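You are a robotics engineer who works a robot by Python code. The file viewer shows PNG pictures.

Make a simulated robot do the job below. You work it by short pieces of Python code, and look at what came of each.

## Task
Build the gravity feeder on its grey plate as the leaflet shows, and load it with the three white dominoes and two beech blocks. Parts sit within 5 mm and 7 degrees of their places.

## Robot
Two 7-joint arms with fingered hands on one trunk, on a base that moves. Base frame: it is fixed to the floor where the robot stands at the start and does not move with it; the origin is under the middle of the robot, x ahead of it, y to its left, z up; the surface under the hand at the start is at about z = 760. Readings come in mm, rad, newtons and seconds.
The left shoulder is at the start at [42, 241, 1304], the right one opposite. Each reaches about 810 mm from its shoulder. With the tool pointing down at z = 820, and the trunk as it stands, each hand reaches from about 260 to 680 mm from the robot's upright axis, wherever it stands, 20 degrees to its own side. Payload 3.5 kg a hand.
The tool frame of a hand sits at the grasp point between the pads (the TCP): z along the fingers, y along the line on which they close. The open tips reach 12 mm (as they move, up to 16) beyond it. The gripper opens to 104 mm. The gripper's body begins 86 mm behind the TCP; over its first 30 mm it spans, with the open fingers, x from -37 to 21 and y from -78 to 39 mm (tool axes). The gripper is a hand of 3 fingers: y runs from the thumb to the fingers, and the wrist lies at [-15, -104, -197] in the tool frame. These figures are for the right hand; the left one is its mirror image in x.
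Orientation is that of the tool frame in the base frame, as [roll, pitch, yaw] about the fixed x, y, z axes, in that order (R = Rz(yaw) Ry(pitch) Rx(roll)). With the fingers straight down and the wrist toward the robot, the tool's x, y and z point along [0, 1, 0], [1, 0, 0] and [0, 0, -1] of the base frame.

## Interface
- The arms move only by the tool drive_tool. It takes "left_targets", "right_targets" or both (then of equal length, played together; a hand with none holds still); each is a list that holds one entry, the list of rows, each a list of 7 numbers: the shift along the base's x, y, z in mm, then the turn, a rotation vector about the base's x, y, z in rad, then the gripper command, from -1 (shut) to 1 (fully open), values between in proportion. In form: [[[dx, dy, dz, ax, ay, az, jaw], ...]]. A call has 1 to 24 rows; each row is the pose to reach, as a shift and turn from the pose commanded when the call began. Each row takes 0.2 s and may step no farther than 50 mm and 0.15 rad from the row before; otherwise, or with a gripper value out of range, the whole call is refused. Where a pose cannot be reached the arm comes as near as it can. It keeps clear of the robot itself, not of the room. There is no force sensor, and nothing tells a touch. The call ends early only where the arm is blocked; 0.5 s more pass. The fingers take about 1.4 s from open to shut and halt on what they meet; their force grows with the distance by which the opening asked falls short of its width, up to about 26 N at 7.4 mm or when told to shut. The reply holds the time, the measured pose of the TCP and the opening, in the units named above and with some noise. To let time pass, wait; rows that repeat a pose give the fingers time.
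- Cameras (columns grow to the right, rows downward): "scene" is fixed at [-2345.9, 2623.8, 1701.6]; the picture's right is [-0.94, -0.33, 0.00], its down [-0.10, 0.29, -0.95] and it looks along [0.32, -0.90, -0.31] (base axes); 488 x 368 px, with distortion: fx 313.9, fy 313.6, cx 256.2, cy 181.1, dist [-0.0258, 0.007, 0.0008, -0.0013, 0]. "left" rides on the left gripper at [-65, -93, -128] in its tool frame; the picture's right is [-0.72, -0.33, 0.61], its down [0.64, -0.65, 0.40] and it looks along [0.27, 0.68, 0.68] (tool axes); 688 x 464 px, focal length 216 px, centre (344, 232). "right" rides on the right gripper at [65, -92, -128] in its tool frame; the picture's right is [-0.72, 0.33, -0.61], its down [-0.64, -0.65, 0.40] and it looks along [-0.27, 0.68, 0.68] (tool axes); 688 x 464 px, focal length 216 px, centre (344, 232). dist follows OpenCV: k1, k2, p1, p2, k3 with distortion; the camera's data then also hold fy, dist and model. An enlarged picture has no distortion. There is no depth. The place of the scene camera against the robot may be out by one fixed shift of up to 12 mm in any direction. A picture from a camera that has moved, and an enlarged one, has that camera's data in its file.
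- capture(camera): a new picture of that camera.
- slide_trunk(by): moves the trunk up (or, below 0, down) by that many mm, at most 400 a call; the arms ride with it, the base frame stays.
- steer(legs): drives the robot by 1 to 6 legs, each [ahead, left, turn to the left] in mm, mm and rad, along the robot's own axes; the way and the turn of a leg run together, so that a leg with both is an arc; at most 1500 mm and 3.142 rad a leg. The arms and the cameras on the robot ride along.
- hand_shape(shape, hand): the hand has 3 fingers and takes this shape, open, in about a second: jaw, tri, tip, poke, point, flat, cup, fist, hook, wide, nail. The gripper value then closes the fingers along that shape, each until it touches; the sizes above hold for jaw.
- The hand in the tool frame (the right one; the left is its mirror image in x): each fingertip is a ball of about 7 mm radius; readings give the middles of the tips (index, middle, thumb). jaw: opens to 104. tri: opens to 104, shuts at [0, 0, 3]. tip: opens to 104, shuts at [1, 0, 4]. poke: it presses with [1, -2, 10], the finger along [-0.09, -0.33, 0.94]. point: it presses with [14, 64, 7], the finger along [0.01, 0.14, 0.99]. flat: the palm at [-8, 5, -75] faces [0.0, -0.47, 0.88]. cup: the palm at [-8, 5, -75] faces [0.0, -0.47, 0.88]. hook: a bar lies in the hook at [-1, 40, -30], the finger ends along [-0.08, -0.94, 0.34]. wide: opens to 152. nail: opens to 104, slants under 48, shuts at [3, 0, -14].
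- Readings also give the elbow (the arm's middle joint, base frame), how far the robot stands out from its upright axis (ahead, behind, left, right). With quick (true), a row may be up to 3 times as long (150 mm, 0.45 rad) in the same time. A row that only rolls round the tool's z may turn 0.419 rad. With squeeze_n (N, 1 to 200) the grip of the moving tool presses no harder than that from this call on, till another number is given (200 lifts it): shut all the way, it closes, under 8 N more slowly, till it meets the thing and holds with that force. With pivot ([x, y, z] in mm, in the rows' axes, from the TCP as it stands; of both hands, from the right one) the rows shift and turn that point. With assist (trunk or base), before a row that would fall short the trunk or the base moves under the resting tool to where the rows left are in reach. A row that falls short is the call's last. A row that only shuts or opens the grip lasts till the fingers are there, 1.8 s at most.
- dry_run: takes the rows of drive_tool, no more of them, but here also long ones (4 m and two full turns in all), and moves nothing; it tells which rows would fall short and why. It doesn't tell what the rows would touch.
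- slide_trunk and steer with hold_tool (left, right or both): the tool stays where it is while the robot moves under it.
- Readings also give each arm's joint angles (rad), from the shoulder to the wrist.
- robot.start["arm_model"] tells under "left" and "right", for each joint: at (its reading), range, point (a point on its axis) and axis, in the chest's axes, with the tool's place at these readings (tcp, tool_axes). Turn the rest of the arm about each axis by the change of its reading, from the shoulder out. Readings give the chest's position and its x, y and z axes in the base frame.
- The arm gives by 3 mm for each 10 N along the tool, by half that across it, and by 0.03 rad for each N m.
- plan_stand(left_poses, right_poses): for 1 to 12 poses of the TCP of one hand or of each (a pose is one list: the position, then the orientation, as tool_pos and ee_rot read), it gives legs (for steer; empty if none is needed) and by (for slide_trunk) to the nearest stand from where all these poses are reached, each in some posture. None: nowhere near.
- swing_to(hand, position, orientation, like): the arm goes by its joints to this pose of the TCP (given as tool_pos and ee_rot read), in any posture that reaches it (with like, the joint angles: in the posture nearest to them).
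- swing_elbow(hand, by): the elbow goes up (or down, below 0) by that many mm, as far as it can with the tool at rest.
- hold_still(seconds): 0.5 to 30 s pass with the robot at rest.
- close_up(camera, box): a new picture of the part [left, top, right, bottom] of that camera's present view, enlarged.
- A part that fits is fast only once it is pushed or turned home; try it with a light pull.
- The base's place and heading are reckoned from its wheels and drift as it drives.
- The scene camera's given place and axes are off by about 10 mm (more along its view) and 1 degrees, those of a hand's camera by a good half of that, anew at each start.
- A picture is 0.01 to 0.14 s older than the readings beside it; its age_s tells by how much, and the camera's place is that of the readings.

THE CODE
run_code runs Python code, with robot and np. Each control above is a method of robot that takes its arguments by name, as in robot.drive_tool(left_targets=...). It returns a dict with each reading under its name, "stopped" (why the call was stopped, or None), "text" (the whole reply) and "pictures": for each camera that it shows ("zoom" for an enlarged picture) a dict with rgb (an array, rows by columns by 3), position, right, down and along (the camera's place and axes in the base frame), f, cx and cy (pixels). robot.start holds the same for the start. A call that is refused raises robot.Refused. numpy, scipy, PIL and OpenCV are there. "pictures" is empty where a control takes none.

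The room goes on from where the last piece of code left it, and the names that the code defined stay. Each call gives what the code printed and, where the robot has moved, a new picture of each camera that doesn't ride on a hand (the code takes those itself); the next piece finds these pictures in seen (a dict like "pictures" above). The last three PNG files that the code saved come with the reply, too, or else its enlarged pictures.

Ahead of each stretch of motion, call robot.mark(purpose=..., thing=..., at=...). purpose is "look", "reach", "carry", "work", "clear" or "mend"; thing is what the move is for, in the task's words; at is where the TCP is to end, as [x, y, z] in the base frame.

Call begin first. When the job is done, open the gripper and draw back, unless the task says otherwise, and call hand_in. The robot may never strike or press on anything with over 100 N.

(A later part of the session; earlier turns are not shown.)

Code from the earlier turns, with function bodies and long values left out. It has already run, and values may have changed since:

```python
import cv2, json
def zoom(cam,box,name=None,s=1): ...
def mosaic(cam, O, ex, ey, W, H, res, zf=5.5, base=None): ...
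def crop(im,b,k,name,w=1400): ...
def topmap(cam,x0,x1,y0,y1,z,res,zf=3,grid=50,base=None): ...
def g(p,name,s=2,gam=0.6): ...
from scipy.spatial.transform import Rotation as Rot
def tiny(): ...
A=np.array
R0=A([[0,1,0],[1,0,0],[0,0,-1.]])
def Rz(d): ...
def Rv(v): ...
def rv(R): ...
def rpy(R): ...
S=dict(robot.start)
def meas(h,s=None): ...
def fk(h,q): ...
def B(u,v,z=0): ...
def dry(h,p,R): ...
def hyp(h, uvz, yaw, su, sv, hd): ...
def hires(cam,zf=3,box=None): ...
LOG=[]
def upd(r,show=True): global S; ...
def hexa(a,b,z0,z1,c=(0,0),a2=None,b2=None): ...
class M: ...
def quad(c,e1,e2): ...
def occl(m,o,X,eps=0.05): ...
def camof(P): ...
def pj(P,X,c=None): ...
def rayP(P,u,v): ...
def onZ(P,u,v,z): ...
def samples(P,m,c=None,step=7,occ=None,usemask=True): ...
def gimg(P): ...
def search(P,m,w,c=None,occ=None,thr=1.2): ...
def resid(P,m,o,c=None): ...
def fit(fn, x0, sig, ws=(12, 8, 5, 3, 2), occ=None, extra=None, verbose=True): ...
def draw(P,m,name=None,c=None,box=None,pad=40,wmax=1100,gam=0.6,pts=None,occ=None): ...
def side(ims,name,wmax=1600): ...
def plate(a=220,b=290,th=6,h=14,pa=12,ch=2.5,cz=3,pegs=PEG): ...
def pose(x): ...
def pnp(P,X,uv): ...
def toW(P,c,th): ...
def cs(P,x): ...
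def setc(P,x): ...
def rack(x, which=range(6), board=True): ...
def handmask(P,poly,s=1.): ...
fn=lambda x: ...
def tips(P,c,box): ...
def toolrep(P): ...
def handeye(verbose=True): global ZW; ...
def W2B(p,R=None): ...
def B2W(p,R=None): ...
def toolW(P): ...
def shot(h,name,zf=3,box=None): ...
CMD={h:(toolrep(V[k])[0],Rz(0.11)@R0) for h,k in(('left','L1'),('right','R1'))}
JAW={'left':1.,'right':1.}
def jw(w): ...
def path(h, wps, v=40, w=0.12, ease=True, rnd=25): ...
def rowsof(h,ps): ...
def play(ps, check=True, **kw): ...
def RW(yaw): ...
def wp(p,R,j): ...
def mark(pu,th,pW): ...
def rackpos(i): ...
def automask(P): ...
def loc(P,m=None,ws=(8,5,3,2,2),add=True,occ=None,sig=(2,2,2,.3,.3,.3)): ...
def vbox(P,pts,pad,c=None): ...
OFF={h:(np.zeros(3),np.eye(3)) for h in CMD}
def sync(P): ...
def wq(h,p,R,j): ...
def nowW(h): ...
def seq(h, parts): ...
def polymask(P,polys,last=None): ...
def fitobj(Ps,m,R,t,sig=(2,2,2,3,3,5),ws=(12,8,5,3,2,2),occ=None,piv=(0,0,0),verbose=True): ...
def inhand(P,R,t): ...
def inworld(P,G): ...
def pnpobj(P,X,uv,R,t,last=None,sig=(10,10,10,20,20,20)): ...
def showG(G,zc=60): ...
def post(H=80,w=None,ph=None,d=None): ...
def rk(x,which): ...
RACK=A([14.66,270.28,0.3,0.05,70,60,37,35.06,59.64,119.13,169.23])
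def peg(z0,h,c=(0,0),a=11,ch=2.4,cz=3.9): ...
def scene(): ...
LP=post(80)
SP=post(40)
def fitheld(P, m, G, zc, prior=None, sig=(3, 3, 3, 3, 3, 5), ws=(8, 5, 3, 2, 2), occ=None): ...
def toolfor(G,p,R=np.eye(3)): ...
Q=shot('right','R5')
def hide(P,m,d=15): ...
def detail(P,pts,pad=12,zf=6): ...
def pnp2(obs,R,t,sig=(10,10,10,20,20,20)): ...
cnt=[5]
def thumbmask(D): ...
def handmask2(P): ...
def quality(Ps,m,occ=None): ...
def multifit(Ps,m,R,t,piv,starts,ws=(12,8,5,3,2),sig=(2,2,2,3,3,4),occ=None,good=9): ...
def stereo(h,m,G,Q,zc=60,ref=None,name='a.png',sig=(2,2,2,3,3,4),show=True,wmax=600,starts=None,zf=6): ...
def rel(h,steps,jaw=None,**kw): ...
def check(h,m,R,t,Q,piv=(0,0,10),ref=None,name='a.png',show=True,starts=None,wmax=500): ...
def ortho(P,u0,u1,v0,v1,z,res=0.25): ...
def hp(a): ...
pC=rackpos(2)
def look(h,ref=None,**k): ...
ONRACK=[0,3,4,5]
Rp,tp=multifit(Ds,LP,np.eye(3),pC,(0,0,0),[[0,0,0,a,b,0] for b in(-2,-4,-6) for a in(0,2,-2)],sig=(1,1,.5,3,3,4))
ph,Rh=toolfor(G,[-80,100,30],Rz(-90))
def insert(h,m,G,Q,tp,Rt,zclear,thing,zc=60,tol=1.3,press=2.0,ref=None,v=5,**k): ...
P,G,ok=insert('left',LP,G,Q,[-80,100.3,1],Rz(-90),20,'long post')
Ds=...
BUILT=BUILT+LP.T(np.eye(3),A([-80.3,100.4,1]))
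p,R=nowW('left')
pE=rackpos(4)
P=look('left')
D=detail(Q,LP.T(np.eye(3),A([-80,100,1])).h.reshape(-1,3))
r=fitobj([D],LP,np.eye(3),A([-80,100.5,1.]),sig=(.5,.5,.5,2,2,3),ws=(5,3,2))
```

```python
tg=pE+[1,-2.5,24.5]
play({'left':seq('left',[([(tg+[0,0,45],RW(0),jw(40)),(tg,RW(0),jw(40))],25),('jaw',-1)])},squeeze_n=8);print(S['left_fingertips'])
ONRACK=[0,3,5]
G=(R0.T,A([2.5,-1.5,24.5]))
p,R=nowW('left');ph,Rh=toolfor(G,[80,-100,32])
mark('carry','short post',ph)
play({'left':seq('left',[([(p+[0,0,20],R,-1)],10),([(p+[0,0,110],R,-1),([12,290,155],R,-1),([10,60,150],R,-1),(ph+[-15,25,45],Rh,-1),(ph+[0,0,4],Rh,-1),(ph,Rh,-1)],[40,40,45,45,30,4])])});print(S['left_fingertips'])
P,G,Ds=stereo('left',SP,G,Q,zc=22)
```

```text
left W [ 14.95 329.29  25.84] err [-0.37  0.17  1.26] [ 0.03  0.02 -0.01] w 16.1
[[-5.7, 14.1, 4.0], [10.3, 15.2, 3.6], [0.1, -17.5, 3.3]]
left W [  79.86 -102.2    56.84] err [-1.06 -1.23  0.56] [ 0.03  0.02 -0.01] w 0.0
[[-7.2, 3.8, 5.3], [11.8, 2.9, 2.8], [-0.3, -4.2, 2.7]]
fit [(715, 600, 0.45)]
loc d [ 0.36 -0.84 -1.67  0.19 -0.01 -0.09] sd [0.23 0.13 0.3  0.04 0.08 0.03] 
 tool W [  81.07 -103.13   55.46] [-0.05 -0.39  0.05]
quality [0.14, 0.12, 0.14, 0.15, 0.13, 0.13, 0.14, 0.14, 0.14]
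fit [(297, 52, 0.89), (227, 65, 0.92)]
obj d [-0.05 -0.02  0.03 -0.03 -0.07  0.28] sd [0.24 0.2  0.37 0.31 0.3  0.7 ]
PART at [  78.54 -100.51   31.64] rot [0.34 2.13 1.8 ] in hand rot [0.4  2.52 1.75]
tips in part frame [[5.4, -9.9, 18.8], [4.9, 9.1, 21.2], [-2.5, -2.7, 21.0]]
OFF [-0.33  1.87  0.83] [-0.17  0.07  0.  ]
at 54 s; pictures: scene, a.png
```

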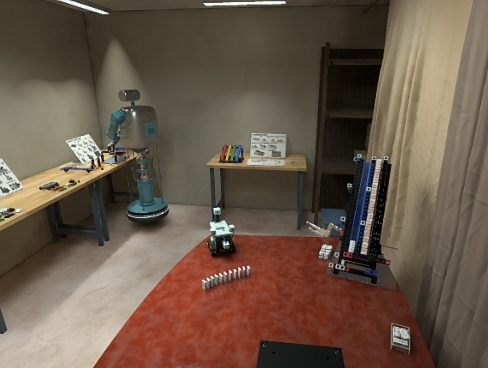

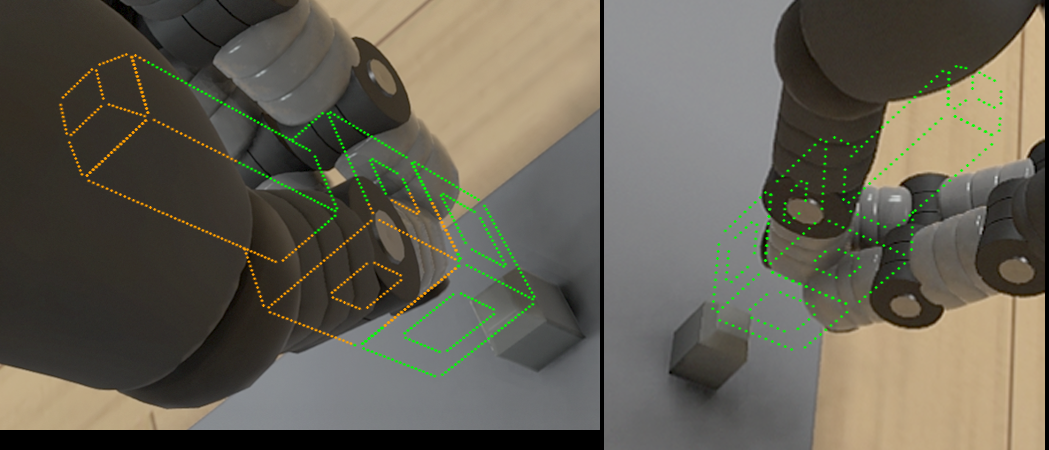

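```python
Q2=hires('right',3,[120,0,420,300]);g(Q2,'a.png',1.2,0.7)
z=zoom('scene',[55,145,125,185]);g(z,'b.png',2.5,0.7)
g(P,'c.png',0.6,0.7)
for l in LOG[-3:]: print(l['time_s'],l['left_gripper_width'],l['left_fingertips'],B2W(l['left_tool_pos']))
```

```text
47.3 42.6 [[-6.3, 27.4, 3.9], [11.4, 28.2, 3.3], [0.2, -29.3, 3.0]] [ 15.5  328.55  96.24]
50.0 16.1 [[-5.7, 14.1, 4.0], [10.3, 15.2, 3.6], [0.1, -17.5, 3.3]] [ 14.95 329.29  25.84]
54.2 0.0 [[-7.2, 3.8, 5.3], [11.8, 2.9, 2.8], [-0.3, -4.2, 2.7]] [  79.86 -102.2    56.84]
at 54 s; pictures: a.png, b.png, c.png
```

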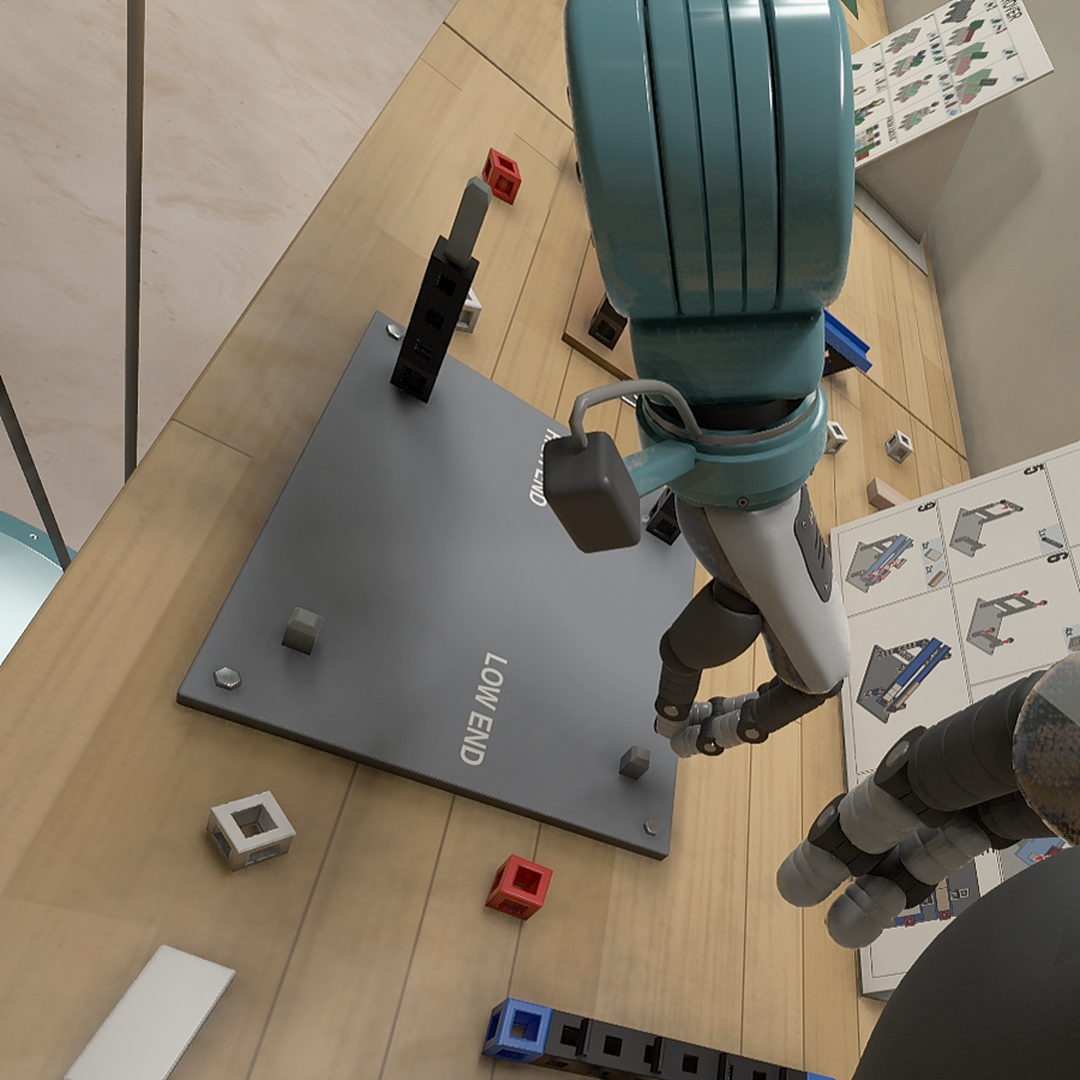

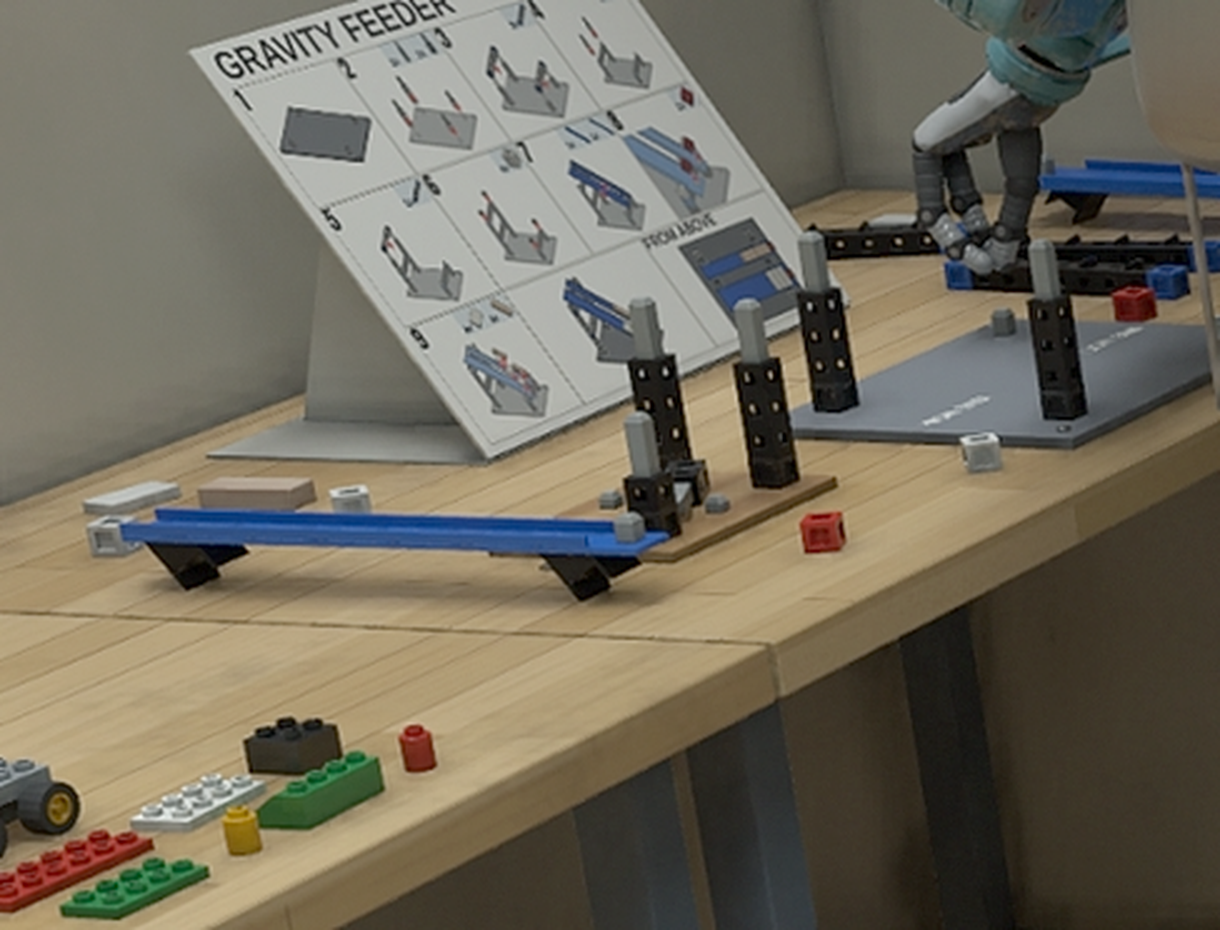

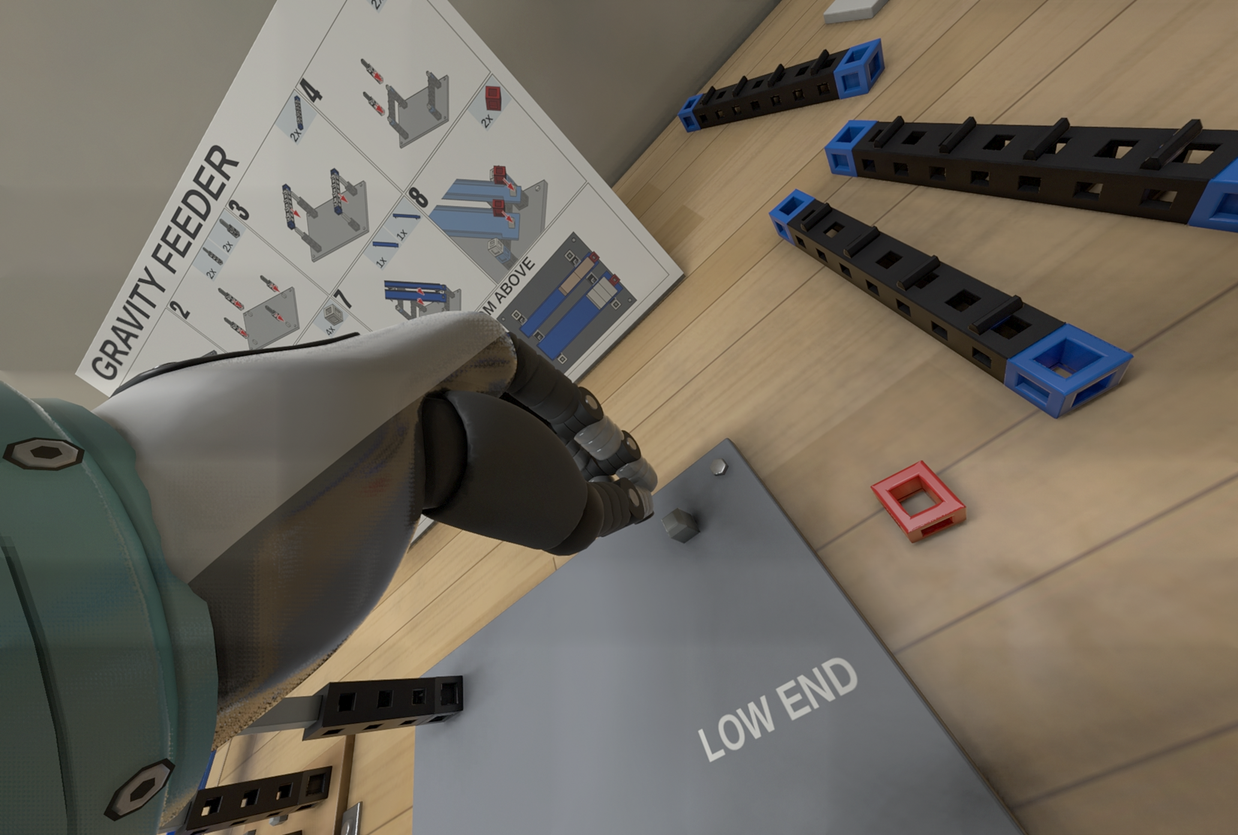

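```python
OFF['left']=(A([0,1,0.]),np.eye(3));pF=rackpos(5)
mark('mend','short post',pF+[0,-2.5,110])
play({'left':seq('left',[([([60,-70,110],RW(0),jw(15)),([10,40,150],RW(0),jw(30)),([12,310,150],RW(0),jw(42)),(pF+[0,-2.5,115],RW(0),jw(42)),(pF+[0,-2.5,110],RW(0),jw(42))],[40,45,45,35,5])])})
P=look('left')
D=detail(P,hexa(130,180,0,60,(50,330)),pad=5,zf=4);draw(D,rack(RACK,ONRACK),'a.png',box=[0,0,9999,9999],wmax=1300);
```

```text
left W [ 12.22 390.49 111.84] err [-2.87  1.13  1.54] [ 0.02 -0.09 -0.07] w 41.1
fit [(1398, 998, 0.58)]
loc d [ 0.39 -1.04 -0.63  0.1   0.02 -0.01] sd [0.15 0.09 0.13 0.02 0.04 0.02] 
 tool W [ 13.38 388.44 110.98] [-0.02 -0.05 -0.1 ]
OFF [ 1.29  0.62 -0.68] [0.01 0.06 0.1 ]
at 57 s; pictures: scene, a.png
```

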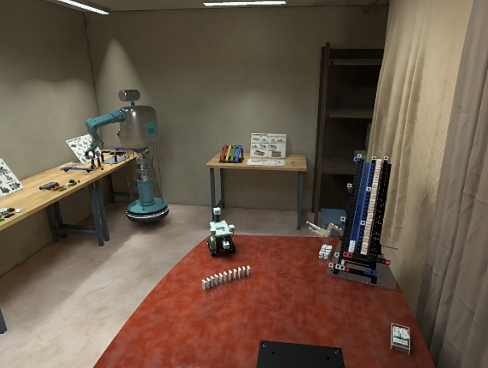

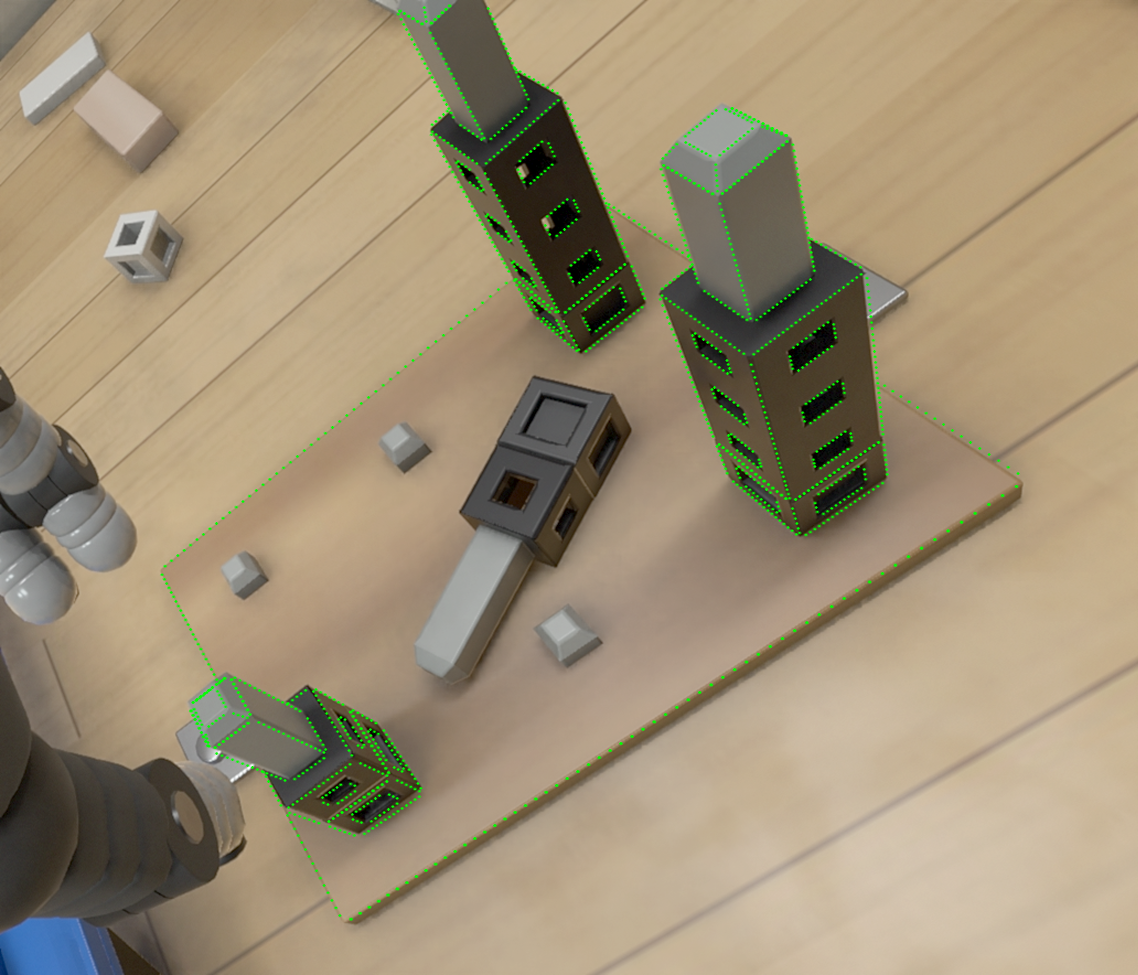

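```python
Rf=Rz(24)@Rot.from_euler('x',-90,degrees=True).as_matrix()
Rf,tf=pnpobj(D,[(10,-10,0),(-10,-10,0),(-10,10,0),(10,-10,40),(-10,-10,40),(-10,10,40)],[(534,377),(613,393),(631,431),(460,513),(536,539),(556,567)],Rf,A([55,297,10.]))
Rf,tf=fitobj([D],SP,Rf,tf,ws=(6,4,3,2),piv=(0,0,30));print(tf,Rf,np.degrees(np.arctan2(-Rf[0,2],Rf[1,2])))
mark('reach','short post',pF+[0,0,36])
r=upd(robot.hand_shape(shape='tip',hand='left'));JAW['left']=1.;print(S['left_fingertips'],S['left_gripper_width'],B2W(S['left_tool_pos']))
cnt[0]+=1;P=shot('left','L%d'%cnt[0]);draw(P,SP.T(Rf,tf),'a.png',box=[500,400,1700,1392],wmax=1000);
```

```text
pnp res [-0.61 -1.01  0.12  1.51 -0.47 -0.01 -0.38 -1.32 -0.26  0.19  1.57  0.56]
fit [(272, 197, 0.61)]
obj d [-0.95  0.27  1.68 -1.91  0.66 -0.71] sd [0.41 0.11 0.75 0.71 0.59 0.36]
[ 58.93 290.22   7.73] [[ 0.9  -0.   -0.44]
 [ 0.44 -0.02  0.9 ]
 [-0.01 -1.   -0.02]] 26.109649189561342
[[-0.8, 58.5, 2.0], [9.0, -2.8, -44.9], [0.0, -58.5, 1.7]] 92.2 [ 12.57 390.2  112.14]
at 75 s; pictures: scene, a.png
```

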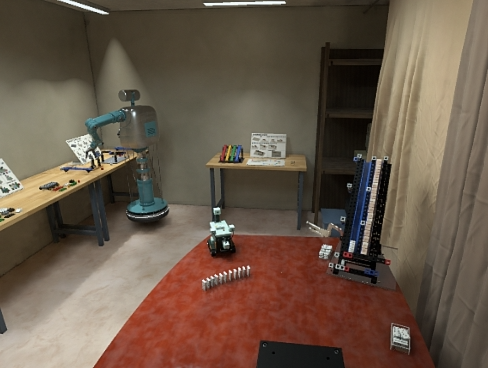

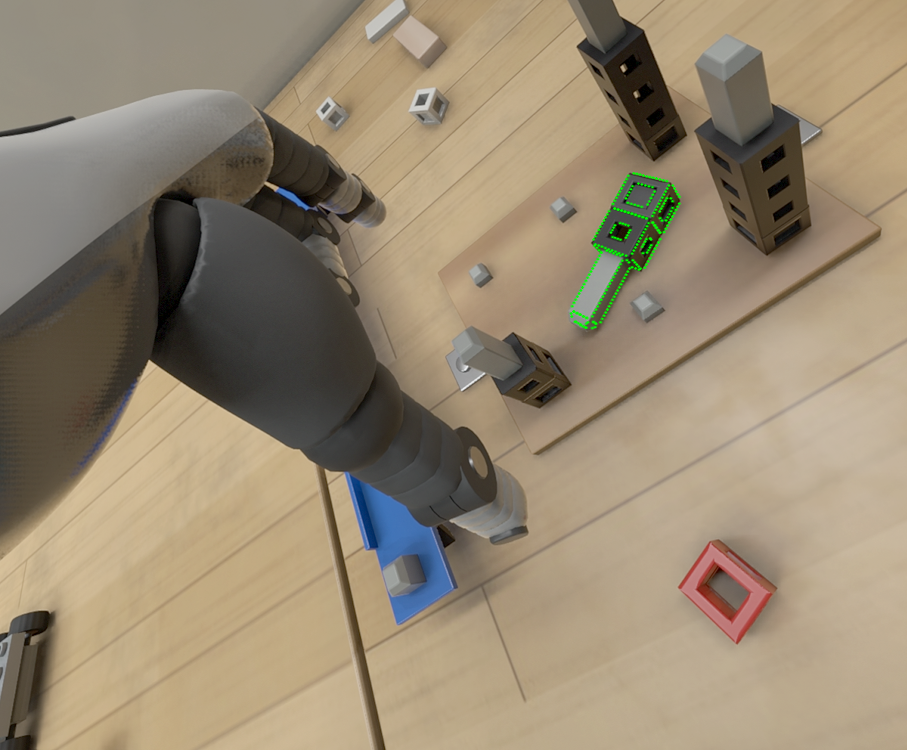

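```python
def Rx(d): return Rot.from_euler('x',d,degrees=True).as_matrix()
def Ry(d): return Rot.from_euler('y',d,degrees=True).as_matrix()
Rg=Rx(-30)@R0;tg=pF+[0,0,31]-Rg[:,2]*3
play({'left':seq('left',[([(tg+[0,12,50],Rg,jw(50)),(tg+[0,0,4],Rg,jw(40)),(tg,Rg,jw(40))],[25,25,4])])});print(S['left_fingertips'])
FALL=SP.T(Rf,tf)
P=look('left',scene()+FALL);pt,Rt=toolW(P);T=pt+A(S['left_fingertips'])@Rt.T;print('tips rel. post',T-pF)
draw(P,rack(RACK,[5],False),'a.png',pad=150,wmax=700,pts=T);
```

```text
left W [ 14.99 389.56  31.64] err [-0.38 -2.69 -1.58] [0.13 0.26 0.07] w 39.9
[[1.0, 26.4, 3.7], [9.0, -2.4, -47.7], [-0.8, -28.1, 3.2]]
fit [(1779, 1252, 0.68)]
loc d [ 0.45 -0.74  0.97  0.19  0.   -0.17] sd [0.11 0.08 0.1  0.02 0.03 0.02] 
 tool W [ 15.3  389.16  32.49] [-29.71   0.17   0.12]
OFF [-0.01  3.01  0.73] [-0.23 -0.2   0.03]
tips rel. post [[ 27.13  -2.05  28.39]
 [ -1.58  30.34  69.17]
 [-27.36  -3.43  29.9 ]]
at 81 s; pictures: scene, a.png
```

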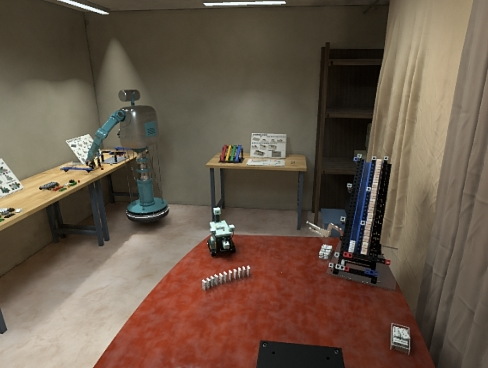

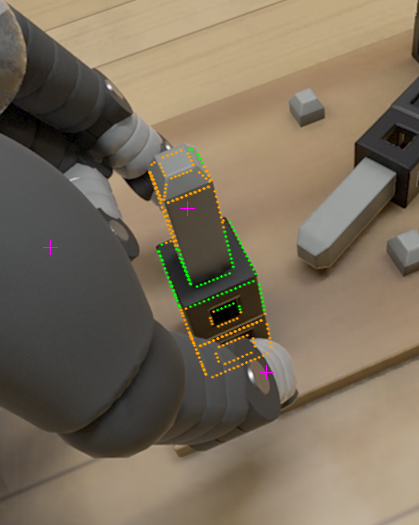

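```python
tg=pF+[0.5,0,31]-Rg[:,2]*3.5
play({'left':seq('left',[([(tg,Rg,jw(32))],5),('jaw',-1)])},squeeze_n=8);print(S['left_fingertips'])
mark('carry','short post',[80,-100,35])
play({'left':seq('left',[([(tg+[0,0,10],Rg,-1)],5),([(tg+[0,0,30],Rg,-1)],20)])});print(S['left_fingertips'])
ONRACK=[0,3]
G=(Rg.T,Rg.T@(pF-tg))
P,G,Ds=stereo('left',SP,G,None,zc=31,ref=scene()+FALL,sig=(1,1,1,5,5,5))
```

```text
left W [ 15.55 393.43  33.34] err [ 0.18 -1.53 -1.72] [-0.05  0.31  0.14] w 17.1
[[-0.4, 14.8, 3.7], [9.6, -2.9, -51.9], [0.1, -15.1, 3.4]]
left W [ 14.66 393.12  64.94] err [-0.62 -2.03 -0.12] [-0.05  0.31  0.14] w 17.1
[[-0.4, 14.8, 3.7], [8.8, -3.8, -58.0], [0.1, -15.1, 3.4]]
fit [(1507, 1157, 0.52)]
loc d [ 0.34 -1.   -0.29  0.13 -0.07 -0.02] sd [0.13 0.1  0.13 0.02 0.04 0.02] 
 tool W [ 15.19 393.42  65.14] [-30.15   0.01   0.13]
quality [0.56, 0.24, 0.3, 0.61, 0.35, 0.2, 0.24, 0.56, 0.42]
fit [(377, 255, 0.32)]
obj d [ 0.08  0.    0.05  0.   -0.16  0.01] sd [0.2  0.04 0.3  0.07 0.18 0.22]
PART at [ 13.81 392.03  31.99] rot [ 0.41  2.37 -0.16] in hand rot [30.56  2.35  0.33]
tips in part frame [[14.9, -0.5, 30.8], [-5.8, 38.7, 78.4], [-15.0, -0.1, 29.6]]
OFF [ 0.17  1.62 -0.08] [-0.08 -0.2  -0.1 ]
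at 84 s; pictures: scene, a.png
```

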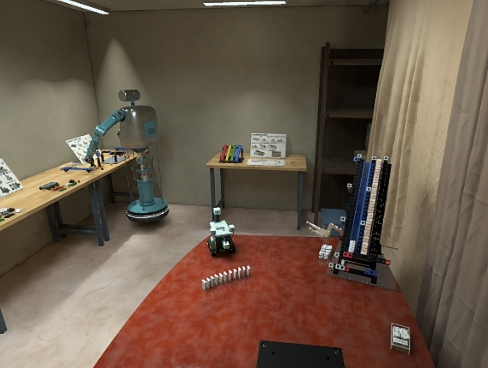

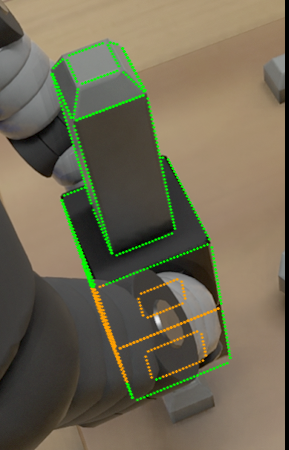

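```python
ph,Rh=toolfor(G,[80,-100,30]);p,R=nowW('left')
mark('carry','short post',ph)
play({'left':seq('left',[([([14,385,120],R,-1),([12,320,168],R,-1),([10,40,165],R,-1),(ph+[-15,25,50],Rh,-1),(ph+[0,0,4],Rh,-1),(ph,Rh,-1)],[35,35,45,40,30,4])])});print(S['left_fingertips'])
P,G,Ds=stereo('left',SP,G,Q,zc=31)
```

```text
left W [ 79.59 -98.86  62.14] err [-0.47 -2.19 -0.95] [-0.08  0.15 -0.31] w 16.3
[[-0.4, 14.8, 3.7], [8.9, -1.3, -59.1], [0.1, -15.1, 3.4]]
fit [(67, 61, 0.08)]
loc d [ 0.02 -0.9  -0.04 -0.08 -0.05 -0.04] sd [0.82 0.93 0.67 0.2  0.23 0.11] 
 tool W [  79.46 -100.04   62.22] [-30.76  -2.2   -0.62]
quality [0.66]
fit [(364, 260, 0.33), (238, 184, 0.58)]
obj d [ 0.  0. -0.  0. -0. -0.] sd [0.07 0.03 0.09 0.07 0.09 0.2 ]
PART at [  80.98 -101.09   28.79] rot [ 0.01 -1.84 -0.91] in hand rot [30.76  0.65 -0.76]
tips in part frame [[14.4, -1.0, 30.6], [-2.7, 38.9, 79.7], [-15.5, -0.8, 30.4]]
OFF [0.34 3.36 0.87] [ 0.13 -0.23  0.22]
at 89 s; pictures: scene, a.png
```

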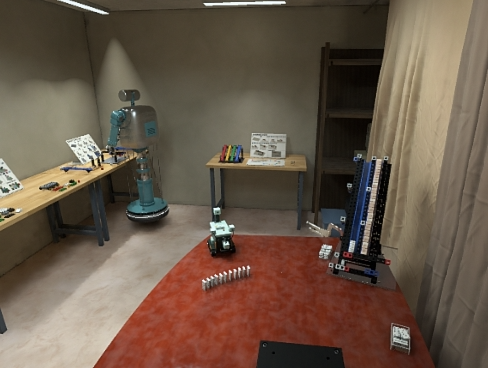

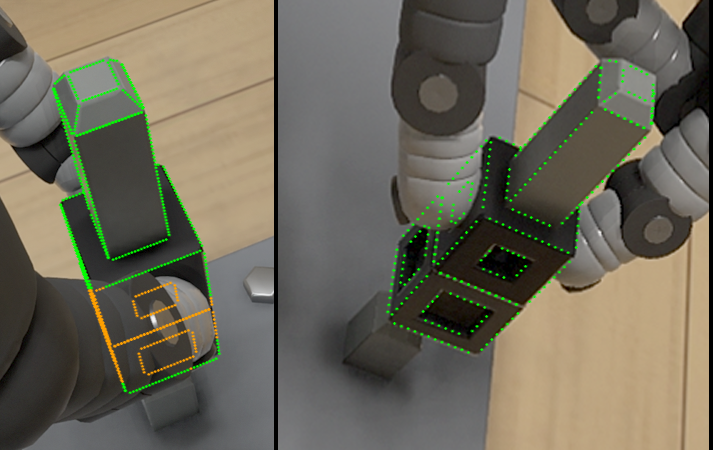

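```python
P,G,ok=insert('left',SP,G,Q,[79.8,-99.8,1],np.eye(3),20,'short post',zc=31,press=3.5,show=False)
if ok:
    PEGS=['LN'];P,T_,Ds=check('left',SP,np.eye(3),A([80,-100,1.]),Q,name='b.png')
```

```text
left W [ 78.87 -97.06  54.34] err [-1.16 -1.81 -0.99] [-0.1  -0.43 -0.15] w 16.3
fit [(53, 52, 0.06)]
loc d [ 0.2  -0.54  0.29 -0.01 -0.    0.01] sd [1.35 0.96 1.71 0.22 0.25 0.12] 
 tool W [ 79.16 -97.76  54.52] [-30.87  -1.21   0.7 ]
quality [0.65]
fit [(364, 269, 0.38), (233, 180, 0.56)]
obj d [-0.01  0.   -0.    0.    0.01  0.01] sd [0.07 0.03 0.1  0.07 0.1  0.2 ]
PART at [ 79.89 -98.86  21.22] rot [-0.12 -0.61  0.06] in hand rot [30.74  0.59 -0.8 ]
tips in part frame [[14.5, -1.0, 30.4], [-2.6, 38.9, 79.5], [-15.4, -0.9, 30.2]]
OFF [0.73 2.43 0.81] [0.11 0.33 0.14]
left W [ 80.57 -97.23  33.94] err [ 0.05 -0.68  2.33] [-0.12 -0.15 -0.21] w 16.0
fit [(47, 47, 0.07)]
loc d [ 0.04 -0.88  0.32 -0.04  0.03  0.07] sd [1.35 0.93 1.67 0.22 0.25 0.12] 
 tool W [ 80.27 -98.69  34.42] [-30.9   -0.4    0.81]
quality [0.62, 0.62, 0.6, 0.41, 0.5, 0.61, 0.63]
fit [(375, 265, 0.33), (224, 166, 0.64)]
obj d [-0.01  0.02 -0.03  0.02  0.04  0.06] sd [0.09 0.05 0.11 0.06 0.09 0.2 ]
PART at [  79.77 -100.      1.36] rot [-0.04  0.94  0.31]
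at 91 s; pictures: scene, t.png, b.png
```

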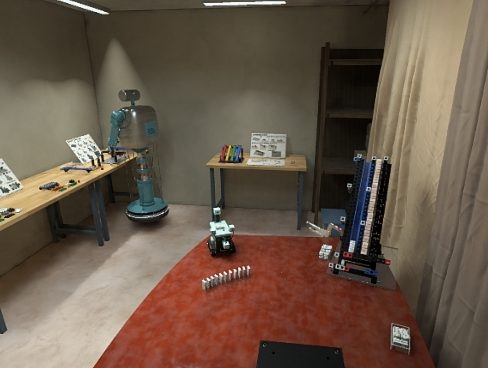

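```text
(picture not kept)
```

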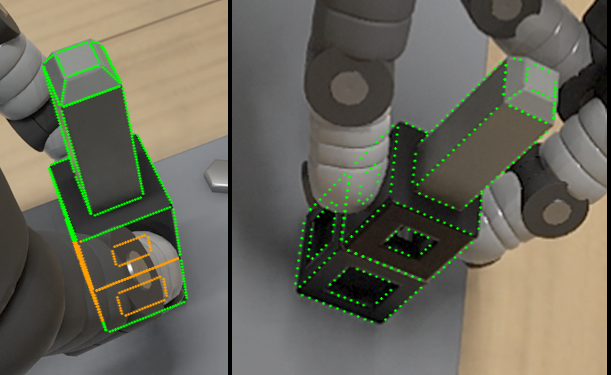

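```python
BUILT=BUILT+SP.T(np.eye(3),A([79.8,-100,1]))
pt,Rt=toolW(P)
D=detail(Q,pt+hexa(80,160,-130,10)@Rt.T,pad=3,zf=4)
grid=[pt+Rt@A([10,y,z]) for y in(0,20,40,60) for z in(-20,-40,-60)]
a=draw(D,M(),box=[0,0,9999,9999],wmax=900,pts=grid)
z=zoom('scene',[92,135,122,165]);side([a,cv2.resize(np.clip((z['rgb']/255.)**.6*255,0,255).astype(np.uint8),None,fx=1.6,fy=1.6,interpolation=cv2.INTER_CUBIC)],'a.png')
def dryW(h,pWs):
    p0,Rr=CMD[h];rows=[]
    for p,R in pWs:
        q,Rb=W2B(p,R);rows.append([float(a) for a in np.r_[q-p0,rv(Rb@Rr.T),0]])
    return robot.dry_run(**{h+'_targets':[rows]})['text'].split('\n'+h+' fingertips')[0].replace('\n',' | ')[:330]
pk=A([43.7,318.5,13])
for a_ in(45,):
    Rpk=Rz(26)@Rx(-a_)@R0
    print('A',dryW('left',[([10,40,165],Rx(-30)@R0),(pk+[0,0,150],Rpk),(pk,Rpk),(pk+[0,0,150],Rpk),([0,200,170],RW(-30)),([-10,0,170],Rz(-90)@Rx(20)@R0),([-80,-100,70],Rz(-90)@Rx(90-a_)@R0),([-80,-100,33],Rz(-90)@Rx(90-a_)@R0)]))
    Rpk=Rz(-154)@Rx(a_)@R0
    print('B',dryW('left',[([10,40,165],RW(-60)),(pk+[0,0,150],Rpk),(pk,Rpk)]))
```

```text
A every row is in reach
B every row is in reach
at 91 s; pictures: scene, a.png
```

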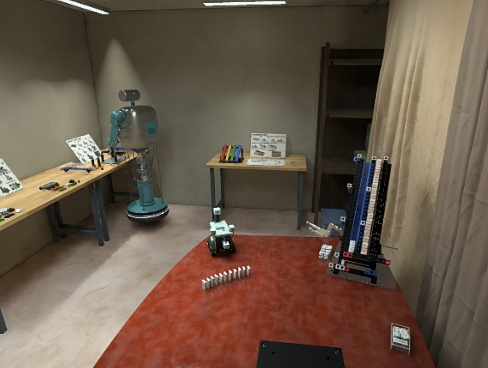

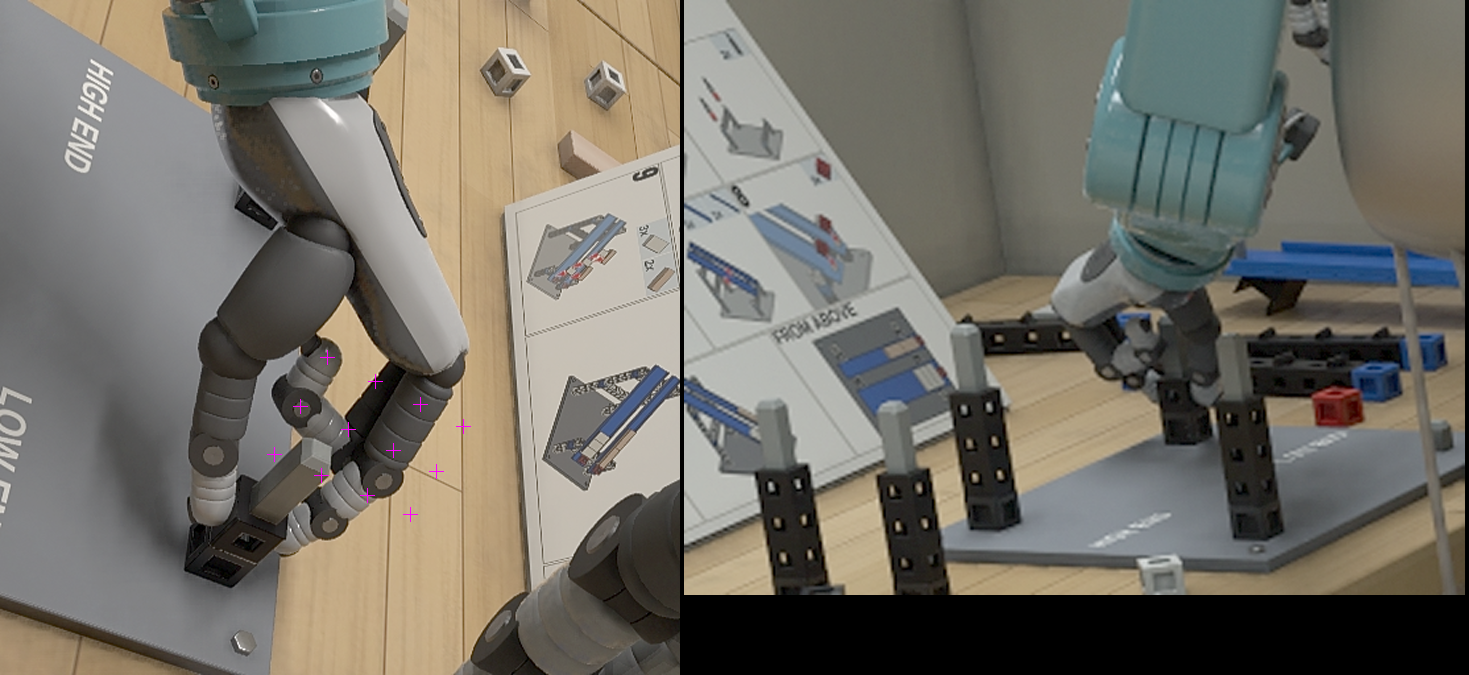

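```python
OFF['left']=(A([.3,2.4,.3]),np.eye(3))
p,R=nowW('left');mark('clear','short post',p+[0,10,65])
Rpk=Rz(26)@Rx(-45)@R0;d=Rz(26)@A([0,1.,0])
play({'left':seq('left',[('jaw',jw(40)),([(p+[0,10,65],R,jw(40))],30)])})
mark('mend','short post',pk)
play({'left':seq('left',[([([15,-10,165],Rx(-32)@R0,jw(38)),([20,300,165],Rz(15)@Rx(-40)@R0,jw(36)),(pk+d*25+[0,0,100],Rpk,jw(36)),(pk+d*20+[0,0,45],Rpk,jw(36)),(pk+d*18+[0,0,41],Rpk,jw(36))],[40,45,35,30,5])])})
P=look('left',occ=FALL)
D=detail(P,FALL.h.reshape(-1,3),zf=4);automask(D)
def flat(x,Rb,z): return Rz(x[2])@Rb,A([x[0],x[1],z])
Rb=Rx(-90);x,sd=fit(lambda x:[(D,SP.T(*flat(x,Rb,10.3)),None)],[57.3,290.6,26.1],[2,2,2],ws=(10,6,4,3,2));print(x,sd)
Rf,tf=flat(x,Rb,10.3);FALL=SP.T(Rf,tf);draw(D,FALL,'a.png',box=[0,0,9999,9999],wmax=600);
```

```text
left W [ 77.96 -85.16  95.14] err [-2.95  0.76 -1.47] [-0.06 -0.14 -0.04] w 38.1
left W [ 36.22 334.55  52.74] err [ 0.13 -2.43 -1.56] [-0.2  -0.08 -0.18] w 36.3
fit [(1429, 1029, 0.68)]
loc d [ 0.12 -0.66  0.28  0.14 -0.04 -0.03] sd [0.11 0.08 0.1  0.02 0.03 0.02] 
 tool W [ 36.2  334.14  53.41] [-44.38 -10.03  24.48]
OFF [-0.2   2.84  0.89] [ 0.18 -0.02  0.21]
fit [(101, 84, 0.6)]
[ 57.4  290.9   27.23] [0.15 0.11 0.48]
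at 97 s; pictures: scene, a.png
```

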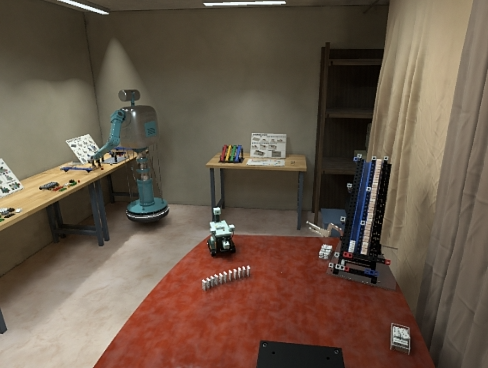

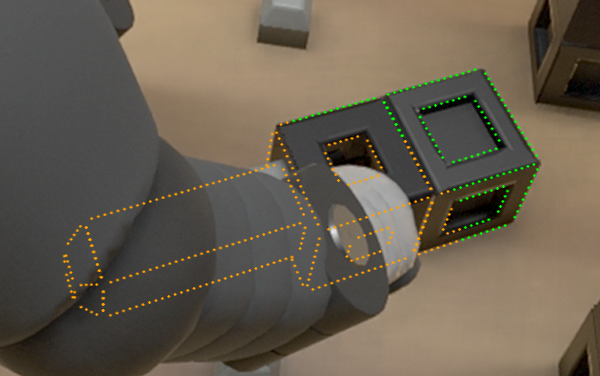

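```python
Rpk=Rz(26.7)@Rx(-45)@R0;d=Rf[:,2];pc=tf+d*31+[0,0,1.2];tg=pc-Rpk[:,2]*3.5
play({'left':seq('left',[([(tg+d*6+[0,0,14],Rpk,jw(36)),(tg+[0,0,3],Rpk,jw(35)),(tg,Rpk,jw(34))],[15,8,3])])})
P=look('left',occ=FALL);pt,Rt=toolW(P);T=pt+A(S['left_fingertips'])@Rt.T;print('tips rel. post',(T-tf)@Rf)
play({'left':seq('left',[([(tg,Rpk,jw(30))],5),('jaw',-1),([(tg+[0,0,8],Rpk,-1)],8),([(tg+[0,0,35],Rpk,-1)],20)])},squeeze_n=8);print(S['left_fingertips'])
G=(Rpk.T@Rf,Rpk.T@(tf-tg))
P,G,Ds=stereo('left',SP,G,None,zc=31,sig=(1,1,1,5,5,5))
```

```text
left W [ 41.19 323.39  14.74] err [-1.29 -0.39 -0.12] [-0.15  0.29  0.1 ] w 33.5
fit [(1596, 983, 0.76)]
loc d [ 1.47 -1.23  0.13  0.16  0.06 -0.12] sd [0.08 0.05 0.06 0.02 0.03 0.01] 
 tool W [ 42.12 323.09  14.78] [-43.83 -10.36  25.44]
OFF [0.31 0.48 0.08] [-0.04 -0.31  0.13]
tips rel. post [[ 25.71  -2.51  31.41]
 [ -2.51 -31.67  74.44]
 [-24.56  -2.53  34.56]]
left W [ 41.6  320.63  49.14] err [-0.8  -0.63  0.09] [-0.16 -0.04  0.12] w 14.8
[[-1.0, 11.9, 4.2], [7.6, -2.7, -57.1], [-0.1, -17.9, 3.7]]
fit [(1352, 957, 0.68)]
loc d [ 0.98 -1.22  0.86  0.08  0.02 -0.06] sd [0.11 0.07 0.09 0.02 0.03 0.02] 
 tool W [ 42.49 320.11  48.61] [-44.37 -10.83  25.29]
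quality [0.27, 0.28, 0.26, 0.31, 0.28, 0.32, 0.23, 0.24, 0.38]
fit [(355, 169, 0.86)]
obj d [ 0.06 -0.06 -0.19 -0.07 -0.51  0.19] sd [0.28 0.08 0.34 0.37 0.38 0.32]
PART at [ 54.13 288.11  44.79] rot [-90.39 -17.93  14.81] in hand rot [-46.58   5.2   -3.6 ]
tips in part frame [[12.8, -2.3, 31.6], [-6.0, -41.3, 78.2], [-17.0, -2.6, 29.4]]
OFF [-0.18  0.94  0.44] [0.01 0.07 0.02]
at 101 s; pictures: scene, a.png
```

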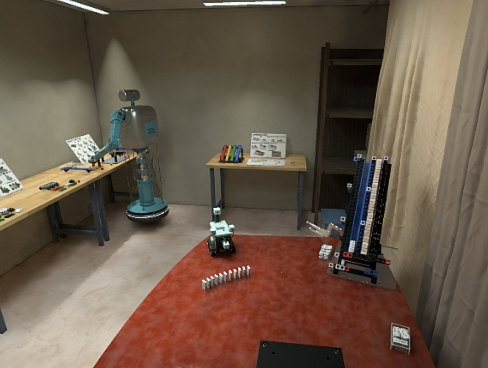

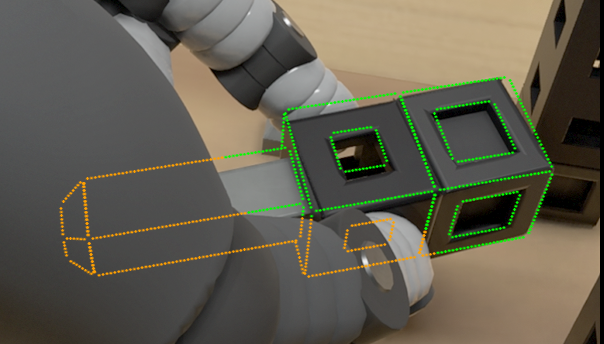

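```python
Gn=(Rpk.T@Rf,Rpk.T@(tf-tg)+[0,-3,0]);G=Gn
Rtar=Rz(-90)
ph,Rh=toolfor(G,[-80,-100,36],Rtar);p,R=nowW('left');print(ph,Rh)
mark('carry','short post',ph)
ps=seq('left',[([([35,335,120],Rz(20)@Rx(-40)@R0,-1),([15,300,175],Rz(0)@Rx(-25)@R0,-1),([0,170,178],RW(-40),-1),([-10,0,170],Rz(-80)@Rx(22)@R0,-1),(ph+[10,10,45],Rh,-1),(ph+[0,0,4],Rh,-1),(ph,Rh,-1)],[35,35,45,45,35,30,4])]);print(len(ps))
play({'left':ps});print(S['left_fingertips'],S['left_elbow'])
P,G,Ds=stereo('left',SP,G,Q,zc=31,sig=(1.5,1.5,1.5,5,5,5),starts=[[0,0,0,a,b,c] for a,b,c in((0,0,0),(4,0,0),(-4,0,0),(0,4,0),(0,-4,0),(0,0,5),(0,0,-5),(4,0,5),(-4,0,5),(4,0,-5),(-4,0,-5))])
```

```text
[ -83.67 -103.02   69.45] [[ 0.71  0.    0.71]
 [-0.01 -1.    0.01]
 [ 0.71 -0.01 -0.71]]
27
left W [ -84.69 -104.21   69.34] err [-0.55 -2.31 -0.55] [-0.18  0.04  0.12] w 0.2
[[-1.8, 3.0, 3.7], [9.2, -2.0, -58.9], [0.1, -7.1, 3.3]] [165.7, 87.9, 1023.3]
fit [(260, 236, 0.3)]
loc d [-0.24  1.77 -0.4   0.03  0.06 -0.22] sd [0.39 0.63 0.81 0.12 0.11 0.1 ] 
 tool W [ -85.38 -103.57   68.52] [ 35.26 -34.8  -85.23]
quality [0.1, 0.1, 0.08, 0.09, 0.1, 0.09, 0.09, 0.1, 0.09, 0.08, 0.08]
fit [(344, 50, 0.78), (253, 35, 0.85)]
obj d [-0.07  0.1   0.03 -0.12  0.22  0.13] sd [0.14 0.13 0.09 0.53 0.62 1.04]
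PART at [-82.71 -99.71  35.55] rot [ -0.21   0.29 -85.23] in hand rot [-45.09   1.62   4.77]
tips in part frame [[6.7, -2.1, 29.1], [-1.1, -38.1, 81.1], [-3.3, -0.2, 30.7]]
OFF [1.36 1.85 1.37] [ 0.23 -0.11  0.14]
at 107 s; pictures: scene, a.png
```

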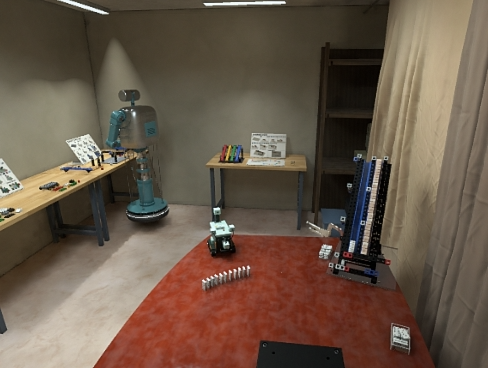

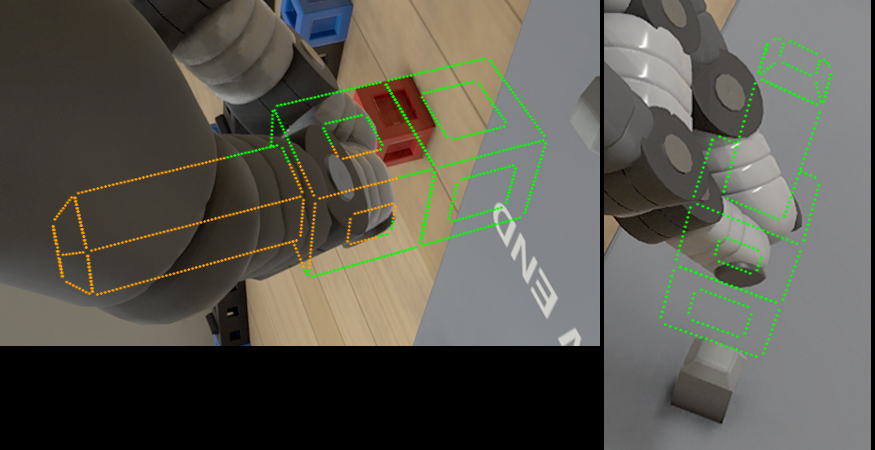

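```python
for l in LOG[-4:]: print(l['time_s'],l['left_gripper_width'],l['left_fingertips'],B2W(l['left_tool_pos']))
Q2=hires('right',3,[120,0,420,300]);g(Q2,'a.png',1.1,0.7)
z=zoom('scene',[55,145,135,195]);g(z,'b.png',2.5,0.7)
```

```text
98.4 33.5 [[-1.5, 24.6, 4.2], [8.5, -4.0, -46.6], [0.5, -25.7, 2.3]] [ 41.19 323.39  14.74]
100.7 14.8 [[-1.0, 11.9, 4.2], [7.6, -2.7, -57.1], [-0.1, -17.9, 3.7]] [ 41.6  320.63  49.14]
103.8 0.2 [[-1.8, 3.0, 3.7], [9.4, -3.4, -58.0], [0.1, -7.1, 3.3]] [  0.39 179.02 180.04]
107.1 0.2 [[-1.8, 3.0, 3.7], [9.2, -2.0, -58.9], [0.1, -7.1, 3.3]] [ -84.69 -104.21   69.34]
at 107 s; pictures: a.png, b.png
```

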